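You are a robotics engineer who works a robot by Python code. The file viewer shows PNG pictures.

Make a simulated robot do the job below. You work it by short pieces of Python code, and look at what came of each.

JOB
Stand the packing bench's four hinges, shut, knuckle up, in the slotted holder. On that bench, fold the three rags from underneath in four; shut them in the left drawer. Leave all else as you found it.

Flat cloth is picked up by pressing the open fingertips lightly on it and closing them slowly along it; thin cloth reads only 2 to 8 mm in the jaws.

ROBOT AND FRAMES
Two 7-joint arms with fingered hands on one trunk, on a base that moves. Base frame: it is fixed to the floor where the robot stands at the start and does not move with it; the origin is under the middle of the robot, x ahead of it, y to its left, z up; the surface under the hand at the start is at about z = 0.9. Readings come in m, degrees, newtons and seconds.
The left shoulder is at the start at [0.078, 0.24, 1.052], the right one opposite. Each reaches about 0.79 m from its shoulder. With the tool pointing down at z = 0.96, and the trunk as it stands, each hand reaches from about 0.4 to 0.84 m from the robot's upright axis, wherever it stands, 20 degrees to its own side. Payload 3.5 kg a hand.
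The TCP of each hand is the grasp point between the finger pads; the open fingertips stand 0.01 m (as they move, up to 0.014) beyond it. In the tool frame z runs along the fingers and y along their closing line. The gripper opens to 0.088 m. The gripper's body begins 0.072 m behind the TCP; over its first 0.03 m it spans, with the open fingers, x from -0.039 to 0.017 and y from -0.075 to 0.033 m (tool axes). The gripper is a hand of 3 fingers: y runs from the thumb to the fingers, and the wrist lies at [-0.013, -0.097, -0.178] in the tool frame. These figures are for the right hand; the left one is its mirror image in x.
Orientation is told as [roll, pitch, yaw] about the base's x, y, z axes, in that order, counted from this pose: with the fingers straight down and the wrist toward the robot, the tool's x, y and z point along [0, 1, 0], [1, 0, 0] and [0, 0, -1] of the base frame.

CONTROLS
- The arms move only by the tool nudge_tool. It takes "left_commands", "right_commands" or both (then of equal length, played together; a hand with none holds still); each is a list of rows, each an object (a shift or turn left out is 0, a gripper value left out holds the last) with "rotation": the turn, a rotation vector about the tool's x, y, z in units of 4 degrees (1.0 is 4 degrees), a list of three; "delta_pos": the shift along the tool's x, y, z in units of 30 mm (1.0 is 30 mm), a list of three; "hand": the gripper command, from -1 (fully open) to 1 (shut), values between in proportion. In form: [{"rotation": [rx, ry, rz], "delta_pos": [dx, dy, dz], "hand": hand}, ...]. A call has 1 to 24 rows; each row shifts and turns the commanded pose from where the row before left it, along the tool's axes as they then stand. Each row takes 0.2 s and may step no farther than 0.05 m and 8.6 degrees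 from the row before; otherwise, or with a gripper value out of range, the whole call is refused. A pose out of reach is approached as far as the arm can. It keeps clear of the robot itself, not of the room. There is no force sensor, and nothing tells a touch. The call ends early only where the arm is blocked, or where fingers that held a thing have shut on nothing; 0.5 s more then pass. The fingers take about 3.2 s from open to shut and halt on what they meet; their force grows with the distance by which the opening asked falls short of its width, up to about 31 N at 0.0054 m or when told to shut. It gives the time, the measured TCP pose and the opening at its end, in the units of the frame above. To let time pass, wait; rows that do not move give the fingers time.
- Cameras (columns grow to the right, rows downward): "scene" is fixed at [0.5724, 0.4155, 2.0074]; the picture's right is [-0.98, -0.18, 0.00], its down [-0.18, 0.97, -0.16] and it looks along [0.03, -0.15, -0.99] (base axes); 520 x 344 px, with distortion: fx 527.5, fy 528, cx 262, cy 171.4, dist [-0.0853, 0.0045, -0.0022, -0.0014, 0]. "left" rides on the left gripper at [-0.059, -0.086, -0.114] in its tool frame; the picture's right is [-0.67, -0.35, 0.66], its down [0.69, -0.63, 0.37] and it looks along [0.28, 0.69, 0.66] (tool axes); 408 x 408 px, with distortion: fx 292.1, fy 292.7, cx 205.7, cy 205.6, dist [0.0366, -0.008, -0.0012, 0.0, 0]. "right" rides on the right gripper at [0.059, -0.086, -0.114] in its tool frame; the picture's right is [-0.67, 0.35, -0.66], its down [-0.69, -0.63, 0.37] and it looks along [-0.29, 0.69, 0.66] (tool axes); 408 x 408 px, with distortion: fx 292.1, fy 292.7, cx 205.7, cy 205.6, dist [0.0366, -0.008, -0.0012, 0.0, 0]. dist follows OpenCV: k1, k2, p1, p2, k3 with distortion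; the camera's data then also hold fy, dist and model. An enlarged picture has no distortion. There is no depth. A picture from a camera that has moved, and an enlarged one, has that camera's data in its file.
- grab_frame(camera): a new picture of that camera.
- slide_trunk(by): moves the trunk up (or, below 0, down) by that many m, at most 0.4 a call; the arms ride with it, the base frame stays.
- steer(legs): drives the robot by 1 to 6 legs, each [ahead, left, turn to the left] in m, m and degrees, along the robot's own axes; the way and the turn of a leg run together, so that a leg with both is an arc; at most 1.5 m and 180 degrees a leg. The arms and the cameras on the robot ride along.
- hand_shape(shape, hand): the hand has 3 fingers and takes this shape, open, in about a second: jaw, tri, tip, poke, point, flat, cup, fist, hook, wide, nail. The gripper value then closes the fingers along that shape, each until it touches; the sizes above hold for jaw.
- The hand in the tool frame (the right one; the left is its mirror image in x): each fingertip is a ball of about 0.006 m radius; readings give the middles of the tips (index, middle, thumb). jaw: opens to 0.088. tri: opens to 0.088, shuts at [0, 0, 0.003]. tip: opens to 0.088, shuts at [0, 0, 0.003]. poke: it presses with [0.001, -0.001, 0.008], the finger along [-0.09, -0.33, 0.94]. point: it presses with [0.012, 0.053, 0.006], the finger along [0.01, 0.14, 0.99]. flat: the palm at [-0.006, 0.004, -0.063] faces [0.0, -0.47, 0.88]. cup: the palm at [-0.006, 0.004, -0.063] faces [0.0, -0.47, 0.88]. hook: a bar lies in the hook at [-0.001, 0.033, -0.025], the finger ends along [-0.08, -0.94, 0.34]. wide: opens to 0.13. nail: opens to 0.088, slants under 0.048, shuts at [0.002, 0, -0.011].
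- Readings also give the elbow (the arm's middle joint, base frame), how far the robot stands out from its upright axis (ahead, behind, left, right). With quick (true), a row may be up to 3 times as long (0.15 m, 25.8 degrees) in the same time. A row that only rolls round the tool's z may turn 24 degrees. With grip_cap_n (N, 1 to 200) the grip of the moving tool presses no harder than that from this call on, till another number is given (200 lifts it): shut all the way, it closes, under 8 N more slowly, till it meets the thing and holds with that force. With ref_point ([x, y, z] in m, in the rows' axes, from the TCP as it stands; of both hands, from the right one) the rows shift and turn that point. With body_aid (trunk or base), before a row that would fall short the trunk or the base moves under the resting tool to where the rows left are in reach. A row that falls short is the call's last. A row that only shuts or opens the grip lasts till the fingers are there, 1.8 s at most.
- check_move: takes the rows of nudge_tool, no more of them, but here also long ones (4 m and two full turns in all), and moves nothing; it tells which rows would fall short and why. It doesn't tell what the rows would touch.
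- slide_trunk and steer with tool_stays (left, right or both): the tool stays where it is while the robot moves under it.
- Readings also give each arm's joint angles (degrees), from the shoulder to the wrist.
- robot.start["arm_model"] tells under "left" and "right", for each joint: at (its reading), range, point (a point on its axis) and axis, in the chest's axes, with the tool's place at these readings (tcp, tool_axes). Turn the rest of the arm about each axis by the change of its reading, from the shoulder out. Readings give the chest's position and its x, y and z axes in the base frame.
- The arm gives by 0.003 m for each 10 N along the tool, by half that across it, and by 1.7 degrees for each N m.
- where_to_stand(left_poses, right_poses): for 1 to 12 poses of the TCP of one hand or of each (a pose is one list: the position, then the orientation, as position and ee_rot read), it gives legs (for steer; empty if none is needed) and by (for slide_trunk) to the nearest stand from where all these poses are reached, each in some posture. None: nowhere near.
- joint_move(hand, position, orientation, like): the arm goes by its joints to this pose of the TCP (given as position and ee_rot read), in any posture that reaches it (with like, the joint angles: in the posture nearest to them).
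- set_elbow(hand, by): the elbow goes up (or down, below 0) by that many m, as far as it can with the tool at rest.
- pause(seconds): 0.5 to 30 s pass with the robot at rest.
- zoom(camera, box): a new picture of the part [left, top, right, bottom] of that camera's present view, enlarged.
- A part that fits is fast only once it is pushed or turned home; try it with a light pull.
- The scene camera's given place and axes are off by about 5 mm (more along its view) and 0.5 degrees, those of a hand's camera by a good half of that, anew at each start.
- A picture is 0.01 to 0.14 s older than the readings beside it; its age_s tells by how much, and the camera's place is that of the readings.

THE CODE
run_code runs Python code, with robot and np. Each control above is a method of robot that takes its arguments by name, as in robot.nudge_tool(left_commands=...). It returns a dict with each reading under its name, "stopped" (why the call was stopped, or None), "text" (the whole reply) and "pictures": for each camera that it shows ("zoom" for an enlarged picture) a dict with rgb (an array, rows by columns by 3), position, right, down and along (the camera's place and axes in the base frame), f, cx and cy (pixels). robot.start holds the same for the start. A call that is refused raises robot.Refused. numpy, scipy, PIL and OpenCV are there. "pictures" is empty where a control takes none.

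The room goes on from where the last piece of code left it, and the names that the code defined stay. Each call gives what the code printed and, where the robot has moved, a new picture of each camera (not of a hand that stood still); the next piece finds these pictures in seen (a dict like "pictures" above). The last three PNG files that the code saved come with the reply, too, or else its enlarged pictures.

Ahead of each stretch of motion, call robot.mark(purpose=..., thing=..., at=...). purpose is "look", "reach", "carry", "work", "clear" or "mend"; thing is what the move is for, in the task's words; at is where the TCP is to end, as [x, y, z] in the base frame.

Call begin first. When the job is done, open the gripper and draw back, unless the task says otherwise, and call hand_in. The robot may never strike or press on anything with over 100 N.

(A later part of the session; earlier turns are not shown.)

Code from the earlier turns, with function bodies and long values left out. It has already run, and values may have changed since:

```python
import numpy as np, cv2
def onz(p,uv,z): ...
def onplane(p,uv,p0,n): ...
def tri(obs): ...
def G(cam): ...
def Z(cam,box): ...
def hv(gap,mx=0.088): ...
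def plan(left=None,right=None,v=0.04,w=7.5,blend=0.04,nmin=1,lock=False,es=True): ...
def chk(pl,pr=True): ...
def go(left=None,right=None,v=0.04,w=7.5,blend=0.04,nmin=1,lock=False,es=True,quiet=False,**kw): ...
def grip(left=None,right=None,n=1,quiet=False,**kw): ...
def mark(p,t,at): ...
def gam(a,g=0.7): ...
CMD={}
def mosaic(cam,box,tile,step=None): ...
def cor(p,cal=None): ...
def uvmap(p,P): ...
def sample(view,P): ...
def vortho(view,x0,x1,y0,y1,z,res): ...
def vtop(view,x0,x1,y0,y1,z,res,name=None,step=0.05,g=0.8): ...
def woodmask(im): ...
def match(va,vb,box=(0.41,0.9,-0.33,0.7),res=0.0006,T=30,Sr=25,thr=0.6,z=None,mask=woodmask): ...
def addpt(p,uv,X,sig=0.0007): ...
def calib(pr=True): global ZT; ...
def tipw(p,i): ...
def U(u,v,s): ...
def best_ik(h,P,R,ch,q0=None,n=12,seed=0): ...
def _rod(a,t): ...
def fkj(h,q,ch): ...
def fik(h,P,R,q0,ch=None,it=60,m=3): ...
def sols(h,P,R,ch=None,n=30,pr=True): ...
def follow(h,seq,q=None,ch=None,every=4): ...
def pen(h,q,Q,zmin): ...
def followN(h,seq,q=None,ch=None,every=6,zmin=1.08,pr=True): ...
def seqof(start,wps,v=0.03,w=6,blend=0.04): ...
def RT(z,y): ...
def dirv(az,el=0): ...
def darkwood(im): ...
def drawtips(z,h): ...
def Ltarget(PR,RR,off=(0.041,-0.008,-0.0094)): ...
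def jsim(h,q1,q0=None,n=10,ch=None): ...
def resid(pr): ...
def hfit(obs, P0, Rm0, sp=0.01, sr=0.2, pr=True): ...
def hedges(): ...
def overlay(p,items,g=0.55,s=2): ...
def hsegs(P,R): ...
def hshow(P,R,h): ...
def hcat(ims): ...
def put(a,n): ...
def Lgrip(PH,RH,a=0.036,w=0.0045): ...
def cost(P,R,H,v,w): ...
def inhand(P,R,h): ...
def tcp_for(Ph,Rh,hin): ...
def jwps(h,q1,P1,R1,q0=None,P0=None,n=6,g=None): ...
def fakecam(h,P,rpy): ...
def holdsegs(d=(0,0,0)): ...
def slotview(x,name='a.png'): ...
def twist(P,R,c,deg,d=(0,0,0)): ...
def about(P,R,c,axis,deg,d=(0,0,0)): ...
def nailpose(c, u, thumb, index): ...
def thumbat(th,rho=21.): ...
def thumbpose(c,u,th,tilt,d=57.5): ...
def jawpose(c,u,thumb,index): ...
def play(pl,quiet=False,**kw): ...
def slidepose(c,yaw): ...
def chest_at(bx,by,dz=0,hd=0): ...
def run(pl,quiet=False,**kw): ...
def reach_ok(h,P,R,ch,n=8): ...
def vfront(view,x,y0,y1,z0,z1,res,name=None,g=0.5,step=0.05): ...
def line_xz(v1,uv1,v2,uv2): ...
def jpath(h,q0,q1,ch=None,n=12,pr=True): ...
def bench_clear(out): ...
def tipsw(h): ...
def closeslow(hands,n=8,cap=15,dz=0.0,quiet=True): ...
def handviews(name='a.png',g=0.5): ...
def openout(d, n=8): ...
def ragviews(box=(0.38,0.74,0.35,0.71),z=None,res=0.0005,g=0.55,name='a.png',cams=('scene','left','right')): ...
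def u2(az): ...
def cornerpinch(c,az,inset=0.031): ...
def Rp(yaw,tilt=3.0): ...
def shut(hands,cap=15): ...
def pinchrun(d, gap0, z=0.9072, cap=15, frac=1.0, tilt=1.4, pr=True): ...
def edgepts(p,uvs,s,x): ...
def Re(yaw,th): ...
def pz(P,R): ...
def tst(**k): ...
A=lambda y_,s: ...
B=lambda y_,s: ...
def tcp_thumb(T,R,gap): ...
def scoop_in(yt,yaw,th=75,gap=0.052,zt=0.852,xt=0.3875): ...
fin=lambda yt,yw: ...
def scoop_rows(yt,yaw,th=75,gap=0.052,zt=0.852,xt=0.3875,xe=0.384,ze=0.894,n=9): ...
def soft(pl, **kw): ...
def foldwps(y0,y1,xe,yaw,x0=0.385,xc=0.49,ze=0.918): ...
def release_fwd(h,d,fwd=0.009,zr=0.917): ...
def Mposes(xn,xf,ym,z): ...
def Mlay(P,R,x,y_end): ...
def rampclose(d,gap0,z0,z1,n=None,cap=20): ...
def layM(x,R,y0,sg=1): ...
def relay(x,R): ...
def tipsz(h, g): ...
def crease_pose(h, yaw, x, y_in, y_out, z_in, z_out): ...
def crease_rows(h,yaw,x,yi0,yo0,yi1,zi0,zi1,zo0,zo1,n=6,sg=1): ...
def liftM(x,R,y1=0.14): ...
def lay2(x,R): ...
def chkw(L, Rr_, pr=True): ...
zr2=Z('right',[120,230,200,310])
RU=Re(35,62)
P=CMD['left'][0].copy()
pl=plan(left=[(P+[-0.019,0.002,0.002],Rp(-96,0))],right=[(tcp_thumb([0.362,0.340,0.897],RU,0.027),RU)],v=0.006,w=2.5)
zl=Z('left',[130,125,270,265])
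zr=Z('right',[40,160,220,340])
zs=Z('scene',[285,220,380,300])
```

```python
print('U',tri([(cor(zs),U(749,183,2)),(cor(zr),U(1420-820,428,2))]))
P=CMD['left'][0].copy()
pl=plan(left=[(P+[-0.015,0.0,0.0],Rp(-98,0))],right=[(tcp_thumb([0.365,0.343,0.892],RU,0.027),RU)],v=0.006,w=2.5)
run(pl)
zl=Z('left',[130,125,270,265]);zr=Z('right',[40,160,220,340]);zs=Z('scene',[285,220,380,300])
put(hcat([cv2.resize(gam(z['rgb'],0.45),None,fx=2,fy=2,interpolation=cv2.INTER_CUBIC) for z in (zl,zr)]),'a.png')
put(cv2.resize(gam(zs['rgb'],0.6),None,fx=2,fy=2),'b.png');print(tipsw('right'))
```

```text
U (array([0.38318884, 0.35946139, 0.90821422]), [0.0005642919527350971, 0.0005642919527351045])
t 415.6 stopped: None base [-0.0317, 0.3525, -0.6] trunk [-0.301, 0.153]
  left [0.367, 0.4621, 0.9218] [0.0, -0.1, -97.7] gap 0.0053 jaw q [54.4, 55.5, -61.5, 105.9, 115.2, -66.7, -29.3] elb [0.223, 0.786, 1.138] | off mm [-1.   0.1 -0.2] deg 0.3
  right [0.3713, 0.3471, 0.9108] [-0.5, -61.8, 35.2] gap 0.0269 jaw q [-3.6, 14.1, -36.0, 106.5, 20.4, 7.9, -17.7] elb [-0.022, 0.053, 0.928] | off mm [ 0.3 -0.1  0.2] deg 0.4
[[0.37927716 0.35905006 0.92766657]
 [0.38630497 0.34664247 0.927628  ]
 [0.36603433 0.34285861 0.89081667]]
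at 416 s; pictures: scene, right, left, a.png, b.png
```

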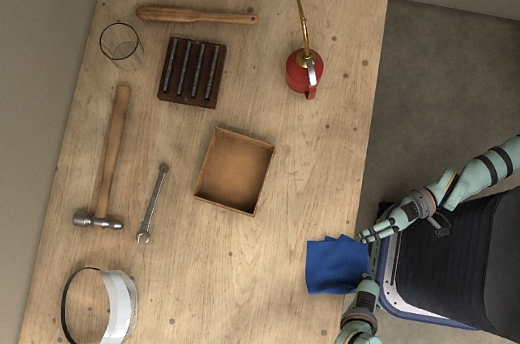

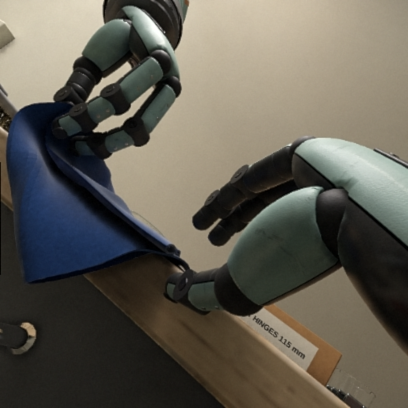

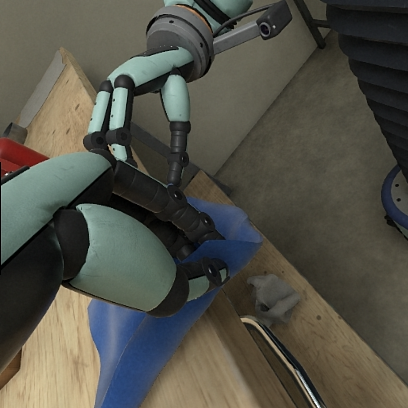

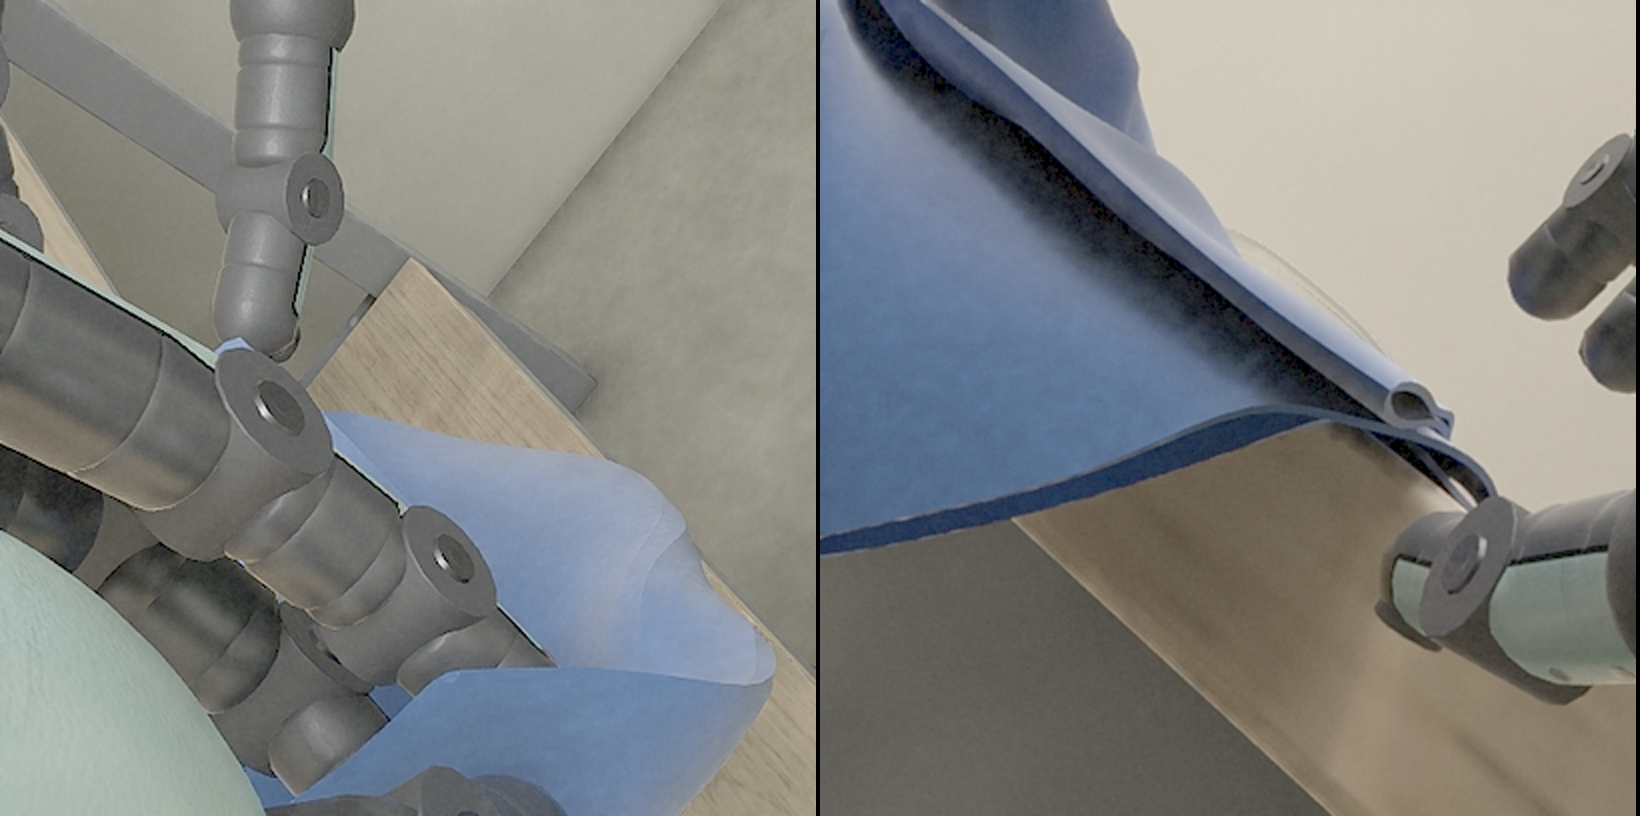

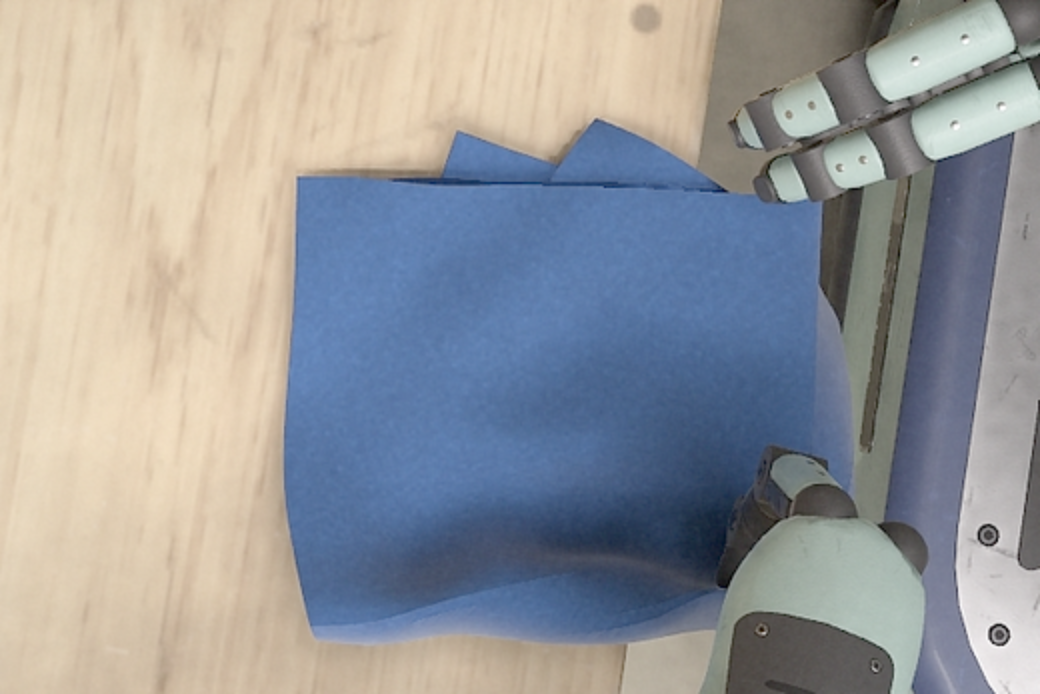

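```python
print('U',tri([(cor(zs),U(822,197,2)),(cor(zr),U(1388-820,402,2))]), tri([(cor(zl),U(236,340,2)),(cor(zr),U(1395-820,390,2))]))
RU=Re(32,68);g=0.027
pl=plan(right=[(tcp_thumb([0.353,0.357,0.895],RU,g),RU),(tcp_thumb([0.360,0.372,0.8955],RU,g),RU),(tcp_thumb([0.377,0.376,0.8965],RU,g),RU)],v=0.009,w=3,blend=0.006)
mark('mend','blue rag',pl['right'][-1][0])
run(pl)
zl=Z('left',[130,125,270,265]);zr=Z('right',[80,190,240,350]);zs=Z('scene',[285,220,380,300])
put(hcat([cv2.resize(gam(z['rgb'],0.45),None,fx=2,fy=2,interpolation=cv2.INTER_CUBIC) for z in (zl,zr)]),'a.png')
put(cv2.resize(gam(zs['rgb'],0.6),None,fx=2,fy=2),'b.png');print(tipsw('right'))
```

```text
U (array([0.3638544 , 0.35978318, 0.9008132 ]), [0.00011395535082495958, 0.00011395535082503266]) (array([0.36640785, 0.36104341, 0.90223587]), [0.00046459172568227446, 0.00046459172568222886])
t 417.5 stopped: None base [-0.0318, 0.3525, -0.6] trunk [-0.301, 0.153]
  left [0.3673, 0.4625, 0.9222] [0.0, -0.1, -97.7] gap 0.0053 jaw q [54.5, 55.6, -61.5, 105.9, 115.3, -66.8, -29.3] elb [0.223, 0.786, 1.139] | off mm [-0.7  0.5  0.2] deg 0.3
  right [0.3819, 0.3793, 0.9157] [-1.0, -67.6, 33.1] gap 0.0269 jaw q [-1.9, 7.1, -37.3, 99.0, 15.3, 17.5, -22.8] elb [-0.013, 0.09, 0.923] | off mm [ 0.3  0.4 -0. ] deg 0.6
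[[0.38887757 0.38997584 0.93381795]
 [0.39535332 0.37727203 0.93368432]
 [0.37821675 0.37634859 0.89513856]]
at 418 s; pictures: scene, right, a.png, b.png
```

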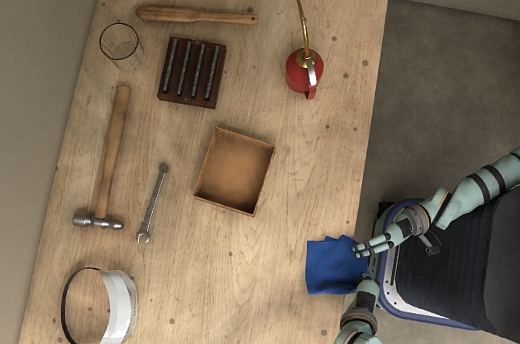

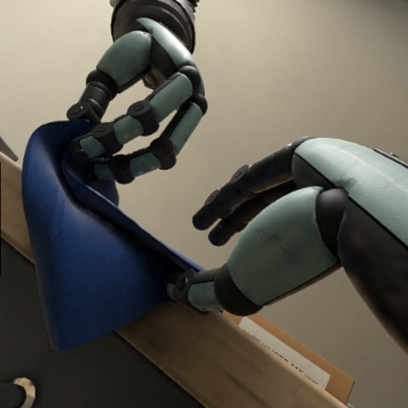

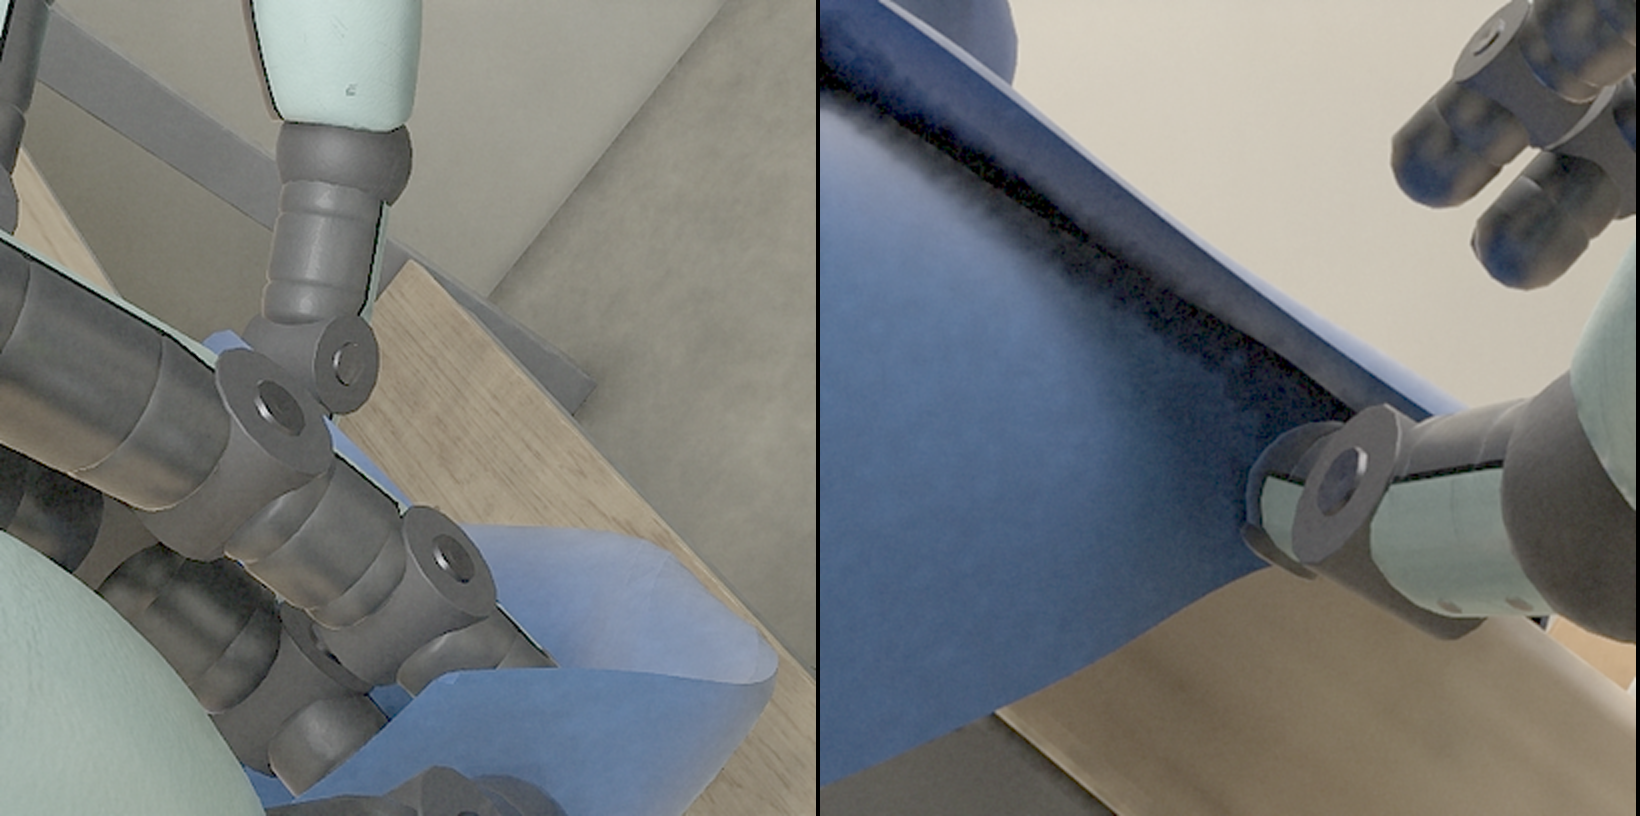

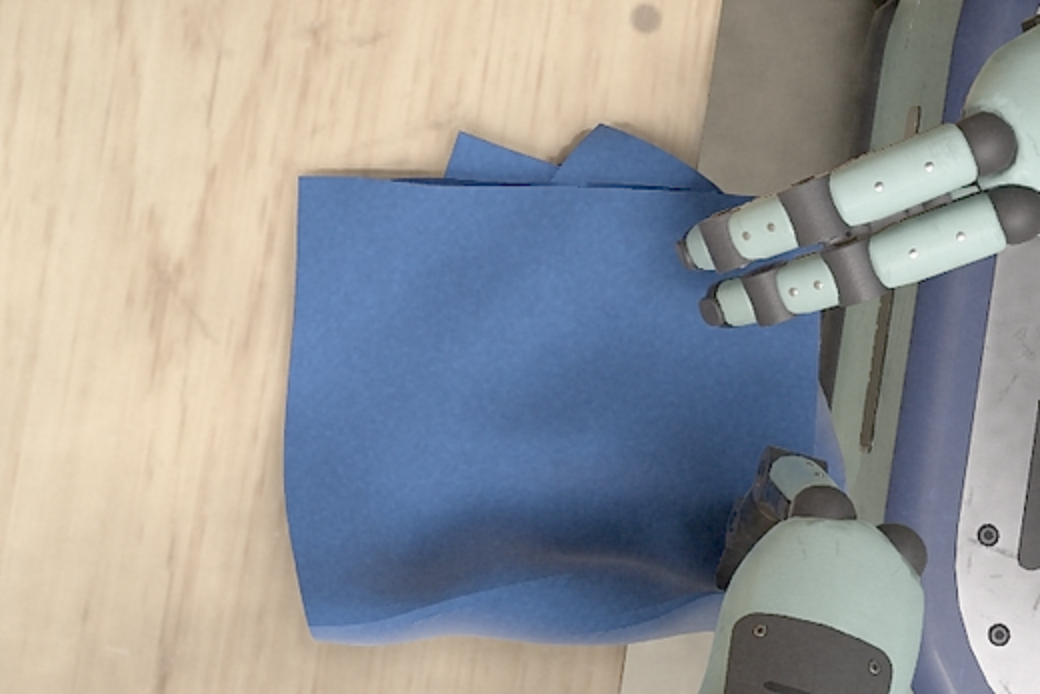

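```python
s=[]
n=6
for i in range(n):
    t=(i+1)/n;g_=0.027+(0.004-0.027)*t
    s.append((tcp_thumb([0.377+0.002*t,0.376+0.001*t,0.8965+0.006*t],RU,g_),RU,hv(g_) if i<n-1 else 1.0))
r=soft({'right':s+[s[-1]]*2},grip_cap_n=15)
P=CMD['left'][0].copy();PR_=CMD['right'][0].copy()
pl=plan(left=[(P+[0.008,0,0.003],Rp(-97,0)),(P+[0.028,0.0,0.002],Rp(-95,0))],right=[(PR_+[0.008,0,0.011],Re(32,60)),(PR_+[0.030,0,0.016],Re(34,50))],v=0.007,w=4,lock=True,blend=0.005)
r=soft(pl)
ims=[G(c)['rgb'] for c in ('left','right')]
put(hcat([cv2.resize(gam(i,0.5),None,fx=2,fy=2) for i in ims]),'a.png')
zs=Z('scene',[285,220,380,300]);put(cv2.resize(gam(zs['rgb'],0.6),None,fx=2,fy=2),'b.png')
```

```text
right gap 0.0041 tips [[5.5, 6.6, 3.0], [-8.9, 6.0, 2.3], [0.0, -3.5, 1.1]] [0.38   0.3785 0.9112] off [0.1 0.9 0.1] q [-2.1, 7.3, -37.6, 98.3, 14.9, 18.7, -22.9]
left gap 0.0053 tips [[-6.8, 8.0, 3.4], [8.4, 8.4, 3.4], [-1.0, -5.8, 1.9]] [0.395  0.4623 0.9239] off [-1.   0.3 -0.1] q [56.0, 53.5, -60.9, 100.1, 117.0, -67.5, -30.3]
right gap 0.0041 tips [[4.4, 7.1, 3.0], [-8.9, 6.0, 2.3], [-0.9, -4.6, 1.0]] [0.4101 0.3788 0.9273] off [0.2 1.2 0.2] q [-0.3, -0.6, -28.3, 108.4, 23.7, -22.7, -13.9]
at 424 s; pictures: scene, right, left, a.png, b.png
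```

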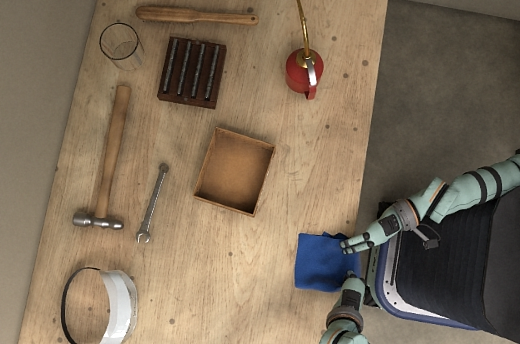

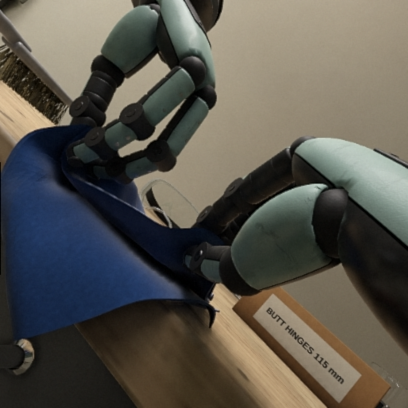

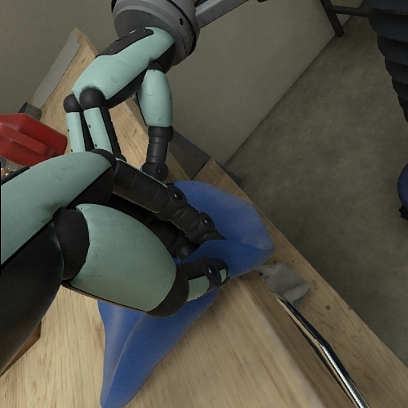

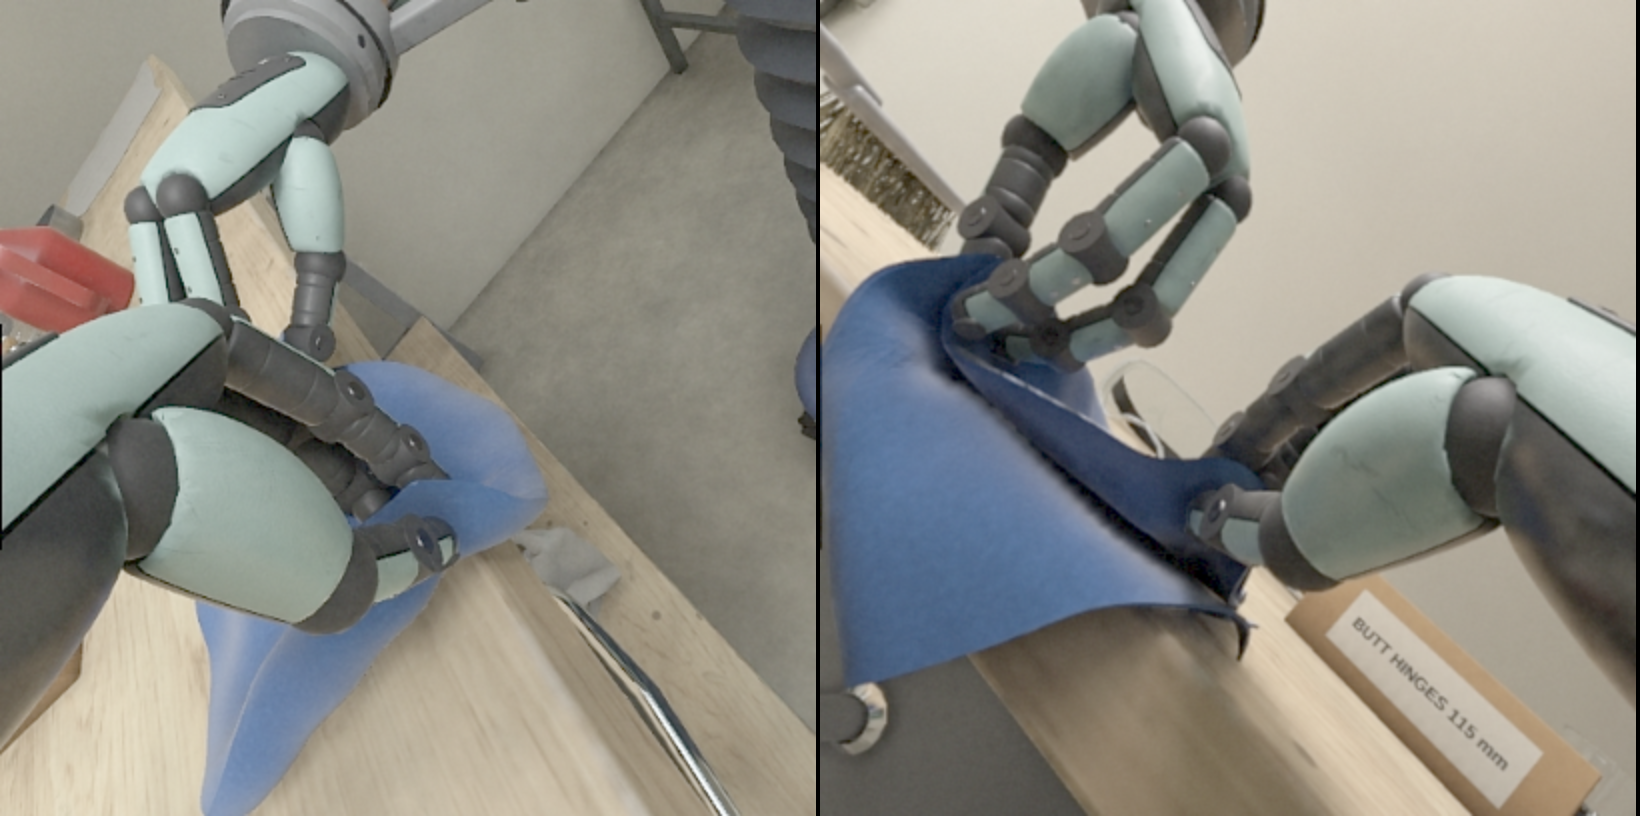

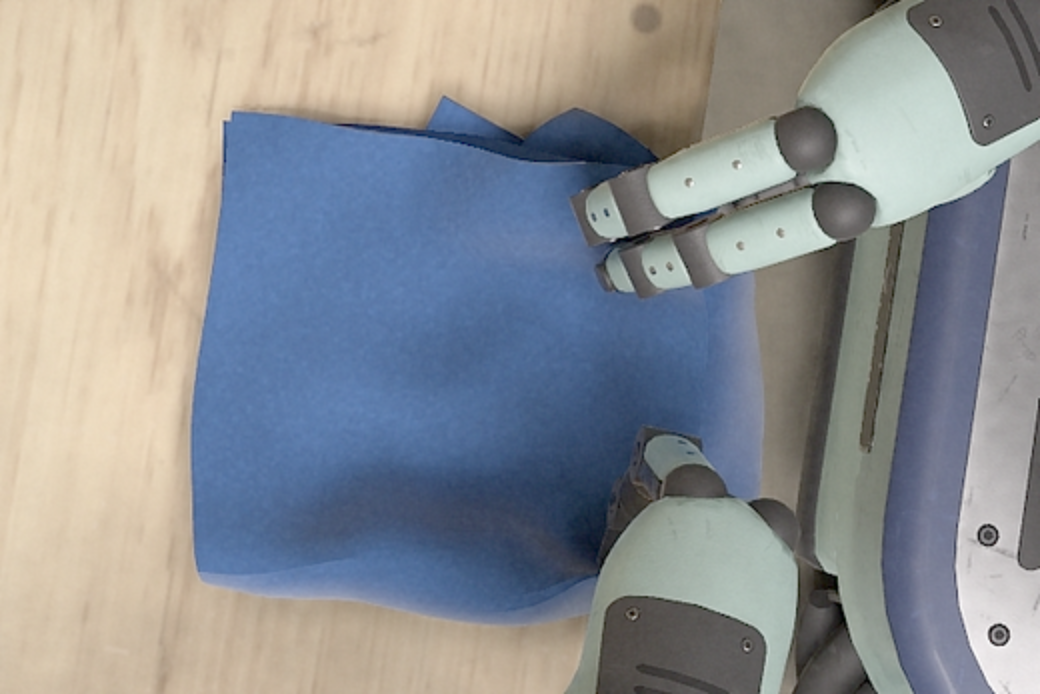

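```python
P0=CMD['left'][0].copy();Rl_=CMD['left'][1].copy()
s=[(P0+[0,0,-0.002],Rl_,hv(0.014)),(P0+[0,0.002,0.0],Rl_,hv(0.022)),(P0+[0,0.004,0.007],Rl_,hv(0.028)),(P0+[0,0.006,0.02],Rl_,hv(0.03))]
mark('mend','blue rag',[0.35,0.43,0.875])
r=soft({'left':s})
RL=Re(-30,78);gL_=0.072
PR_=CMD['right'][0].copy()
pl=plan(left=[([0.385,0.475,0.965],Re(-85,5),hv(0.04)),([0.335,0.475,0.955],Re(-62,30),hv(0.06)),([0.32,0.455,0.905],Re(-38,66),hv(gL_)),(tcp_thumb([0.335,0.435,0.832],RL,gL_),RL)],
        right=[(PR_+[0.016,0.0,0.034],Re(42,36))],v=0.03,w=7)
run(pl)
ims=[G(c)['rgb'] for c in ('left','right')]
put(hcat([cv2.resize(gam(i,0.5),None,fx=2,fy=2) for i in ims]),'a.png')
zs=Z('scene',[285,220,380,300]);put(cv2.resize(gam(zs['rgb'],0.6),None,fx=2,fy=2),'b.png');print(tipsw('left'),tipsw('right'))
```

```text
left gap 0.0285 tips [[-5.0, 21.4, 3.3], [9.7, 21.2, 4.2], [0.4, -21.6, 2.6]] [0.3951 0.4688 0.9444] off [-0.9  0.8  0.4] q [57.4, 55.7, -60.0, 101.8, 119.5, -69.1, -29.1]
t 428.5 stopped: None base [-0.0318, 0.3526, -0.6] trunk [-0.301, 0.153]
  left [0.3395, 0.4318, 0.8737] [-0.3, -77.9, -29.5] gap 0.0731 jaw q [-0.5, 29.4, -48.8, 92.6, 21.9, 58.5, -36.8] elb [-0.003, 0.72, 0.951] | off mm [-1.3  0.1 -0.2] deg 0.2
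  right [0.426, 0.3779, 0.9608] [0.0, -35.9, 41.7] gap 0.0041 jaw q [18.1, 12.0, -31.8, 113.5, 30.5, -51.9, 16.5] elb [0.099, 0.069, 0.942] | off mm [ 0.1  0.3 -0.3] deg 0.3
[[0.34716672 0.42089357 0.91427698]
 [0.35499716 0.43334732 0.91280107]
 [0.33381151 0.43373591 0.83139783]] [[0.42868055 0.38618136 0.96253312]
 [0.43655636 0.37538527 0.96245514]
 [0.4242544  0.37513932 0.95729265]]
at 428 s; pictures: scene, right, left, a.png, b.png
```

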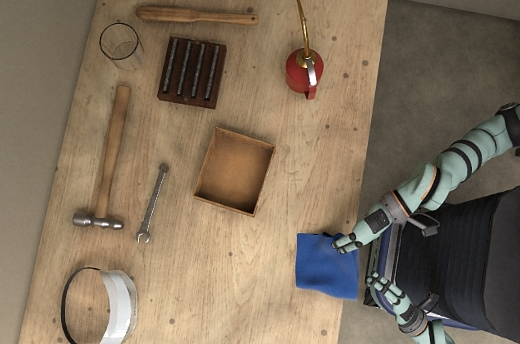

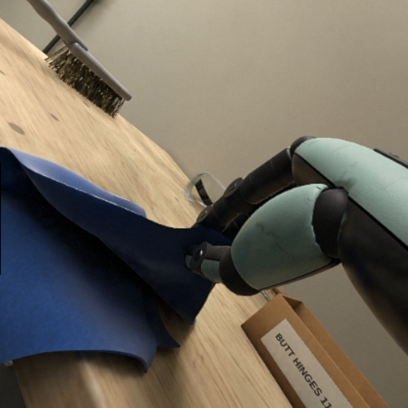

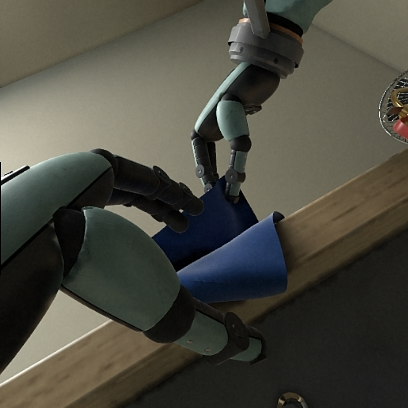

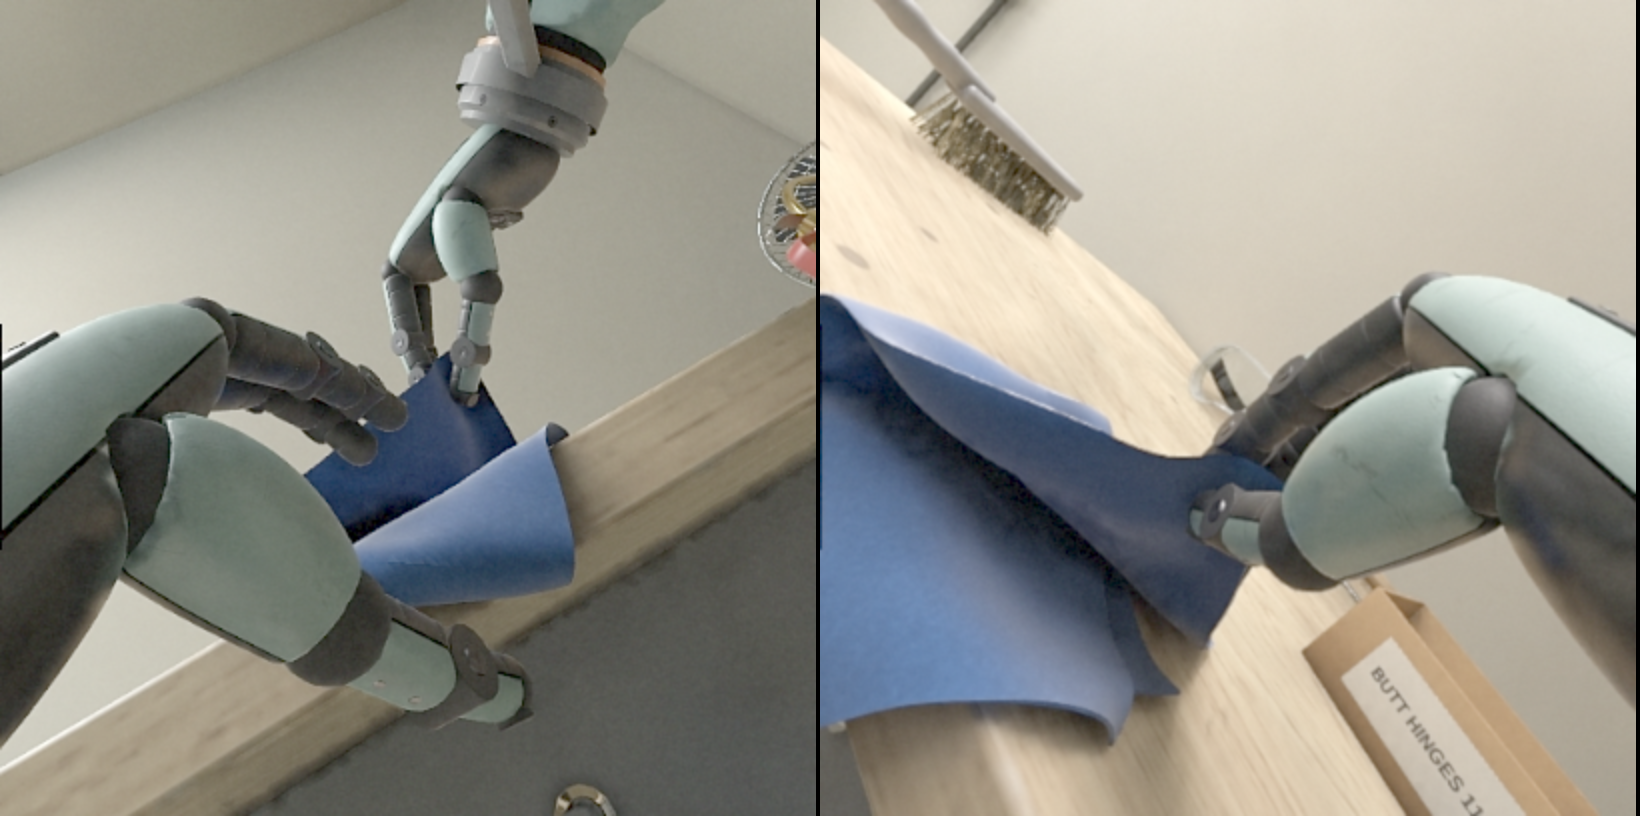

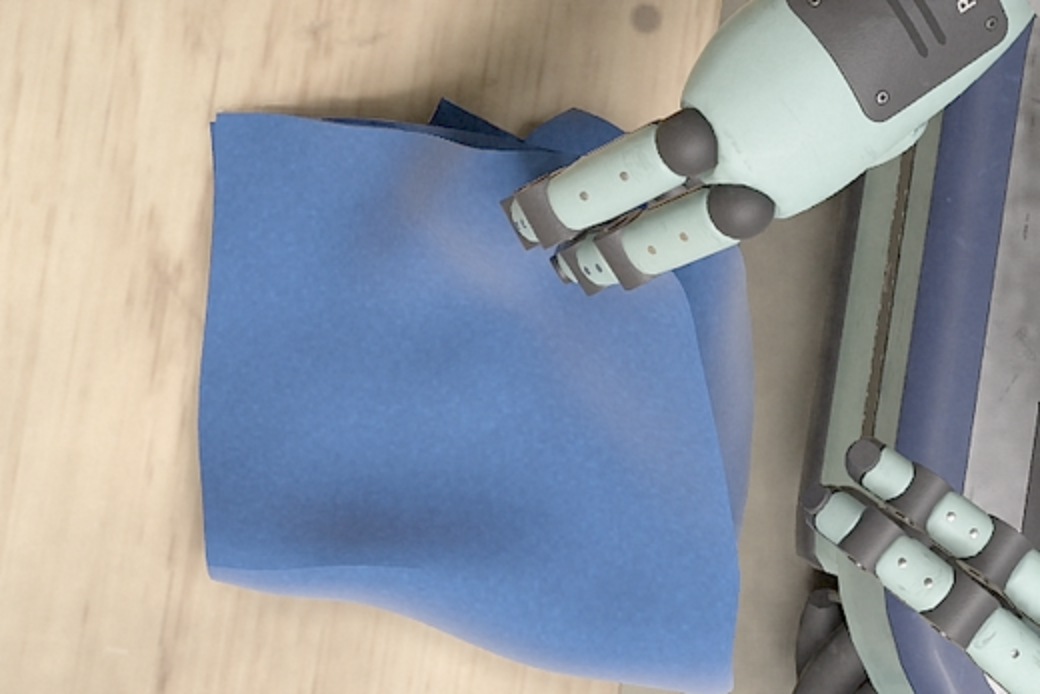

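```python
pl_=G('left')
print('L',tri([(cor(pl_),(571/2,582/2)),(cor(zs),U(742,255,2))]))
for uv in [(571,582),(500,597),(440,603),(390,607),(565,500),(548,435)]:
    print(uv,[onplane(cor(pl_),(uv[0]/2,uv[1]/2),[x,0,0],[1,0,0]).round(4).tolist() for x in (0.375,0.382)])
for uv in [(742,255),(750,330),(752,400),(745,500)]: print(onz(cor(zs),U(*uv,2),0.865))
```

```text
L (array([0.3751627 , 0.38681008, 0.85048065]), [0.012002949488923897, 0.012002949488923928])
(571, 582) [[0.375, 0.3991, 0.8489], [0.382, 0.3975, 0.8503]]
(500, 597) [[0.375, 0.4191, 0.8558], [0.382, 0.4183, 0.8575]]
(440, 603) [[0.375, 0.4352, 0.8634], [0.382, 0.435, 0.8654]]
(390, 607) [[0.375, 0.4487, 0.8701], [0.382, 0.449, 0.8724]]
(565, 500) [[0.375, 0.3851, 0.8706], [0.382, 0.3829, 0.8729]]
(548, 435) [[0.375, 0.3756, 0.8928], [0.382, 0.373, 0.8959]]
[0.37461265 0.37570625 0.865     ]
[0.36996563 0.39367137 0.865     ]
[0.36698823 0.41059219 0.865     ]
[0.36516478 0.43505    0.865     ]
at 428 s; pictures: none, as the robot has not moved
```

```python
def TS(x,y,z,g,R): return (tcp_thumb([x,y,z],R,g),R,hv(g))
RL=Re(-25,78)
s=[TS(0.348,0.427,0.832,0.072,Re(-28,78)),TS(0.366,0.416,0.832,0.072,Re(-26,78)),TS(0.383,0.408,0.833,0.072,RL),TS(0.389,0.405,0.836,0.07,RL),
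   TS(0.388,0.405,0.846,0.064,RL),TS(0.384,0.406,0.856,0.058,RL),TS(0.377,0.407,0.865,0.052,RL),TS(0.369,0.408,0.871,0.046,RL),TS(0.364,0.409,0.874,0.04,RL)]
for g_ in (0.034,0.028,0.022,0.016,0.010): s.append(TS(0.363,0.409,0.875,g_,RL))
s.append((tcp_thumb([0.363,0.409,0.876],RL,0.004),RL,1.0));s+=[s[-1]]*2
pl={'left':s};print(chk(pl,False)['text'][:60])
mark('mend','blue rag',s[-1][0])
r=soft(pl,grip_cap_n=15)
zl=Z('left',[150,150,330,330]);put(hcat([cv2.resize(gam(zl['rgb'],0.5),None,fx=2,fy=2),cv2.resize(gam(G('right')['rgb'],0.5),None,fx=2,fy=2)]),'a.png')
zs=Z('scene',[285,220,395,310]);put(cv2.resize(gam(zs['rgb'],0.6),None,fx=2,fy=2),'b.png')
```

```text
every row is in reach
left fingertips at the last pose, as n
left gap 0.0 tips [[-5.6, 2.5, 4.1], [9.7, 1.3, 4.9], [0.8, -9.9, 4.4]] [0.3621 0.4087 0.8847] off [-0.5 -0.5  0.1] q [-0.5, 22.0, -45.4, 92.0, 24.0, 53.6, -41.0]
at 433 s; pictures: scene, left, a.png, b.png
```

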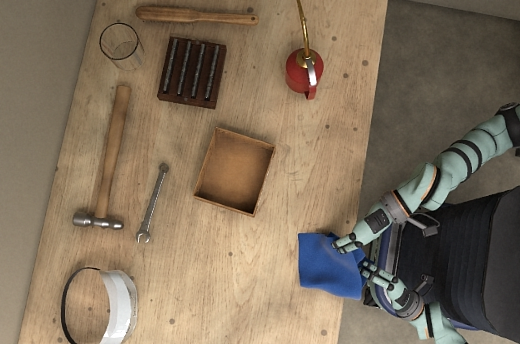

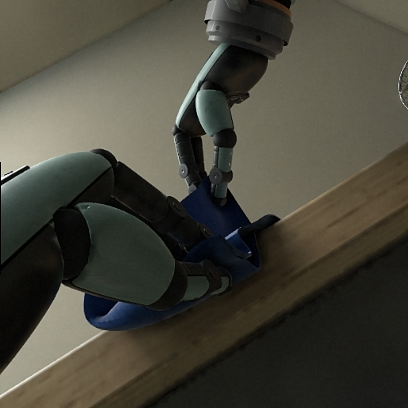

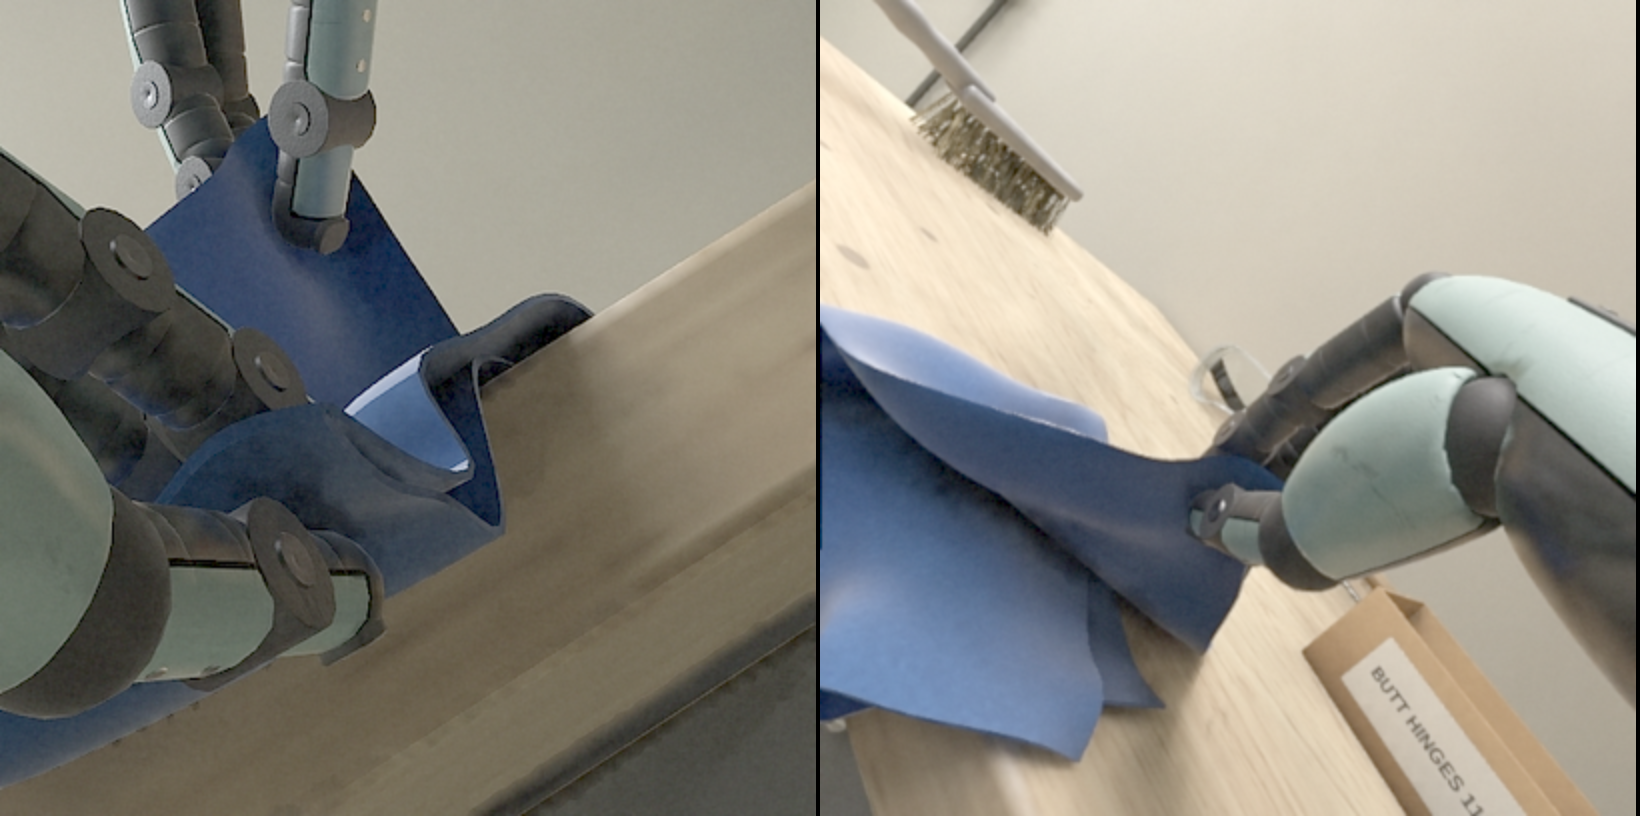

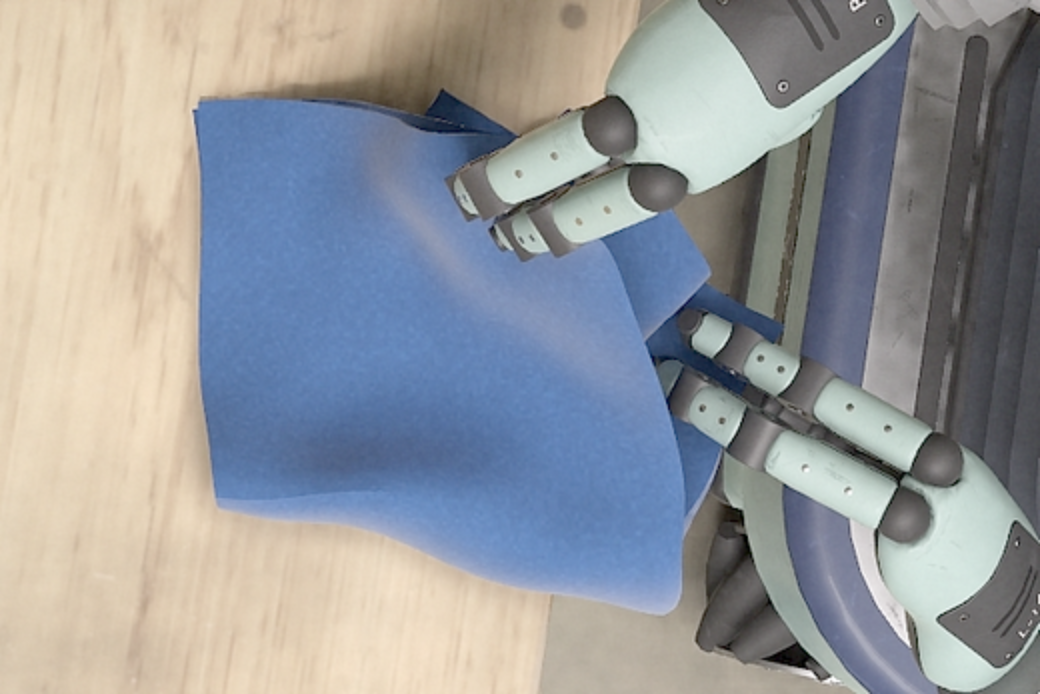

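```python
L=[([0.355,0.412,0.93],Re(-32,58)),([0.35,0.42,0.99],Re(-52,32)),([0.342,0.425,1.045],Re(-72,10)),([0.335,0.425,1.065],Re(-88,0))]
R_=[([0.436,0.385,0.995],Re(50,28)),([0.465,0.40,1.035],Re(64,16)),([0.505,0.418,1.06],Re(78,5)),([0.538,0.425,1.065],Re(88,0))]
pl=tst(left=L,right=R_,v=0.02,w=6,lock=True)
mark('mend','blue rag',L[-1][0])
r=soft(pl)
ims=[G(c)['rgb'] for c in ('left','right')]
put(hcat([cv2.resize(gam(i,0.5),None,fx=2,fy=2) for i in ims]),'a.png')
zs=Z('scene',[255,190,420,300]);put(cv2.resize(gam(zs['rgb'],0.6),None,fx=2,fy=2),'b.png')
```

```text
19 every row is in reach
left gap 0.0 tips [[-3.7, 3.5, 4.3], [11.1, -0.4, 3.6], [0.9, -9.1, 3.6]] [0.3349 0.4258 1.065 ] off [-0.1  0.8  0. ] q [49.9, 42.5, -28.7, 122.3, 117.9, -104.9, 19.2]
right gap 0.0041 tips [[4.4, 7.1, 3.0], [-8.9, 6.0, 2.3], [-0.7, -3.4, 0.9]] [0.5395 0.4265 1.0639] off [ 1.5  1.5 -1.1] q [83.4, 6.5, -31.2, 39.7, 104.6, -97.1, -20.2]
at 438 s; pictures: scene, right, left, a.png, b.png
```

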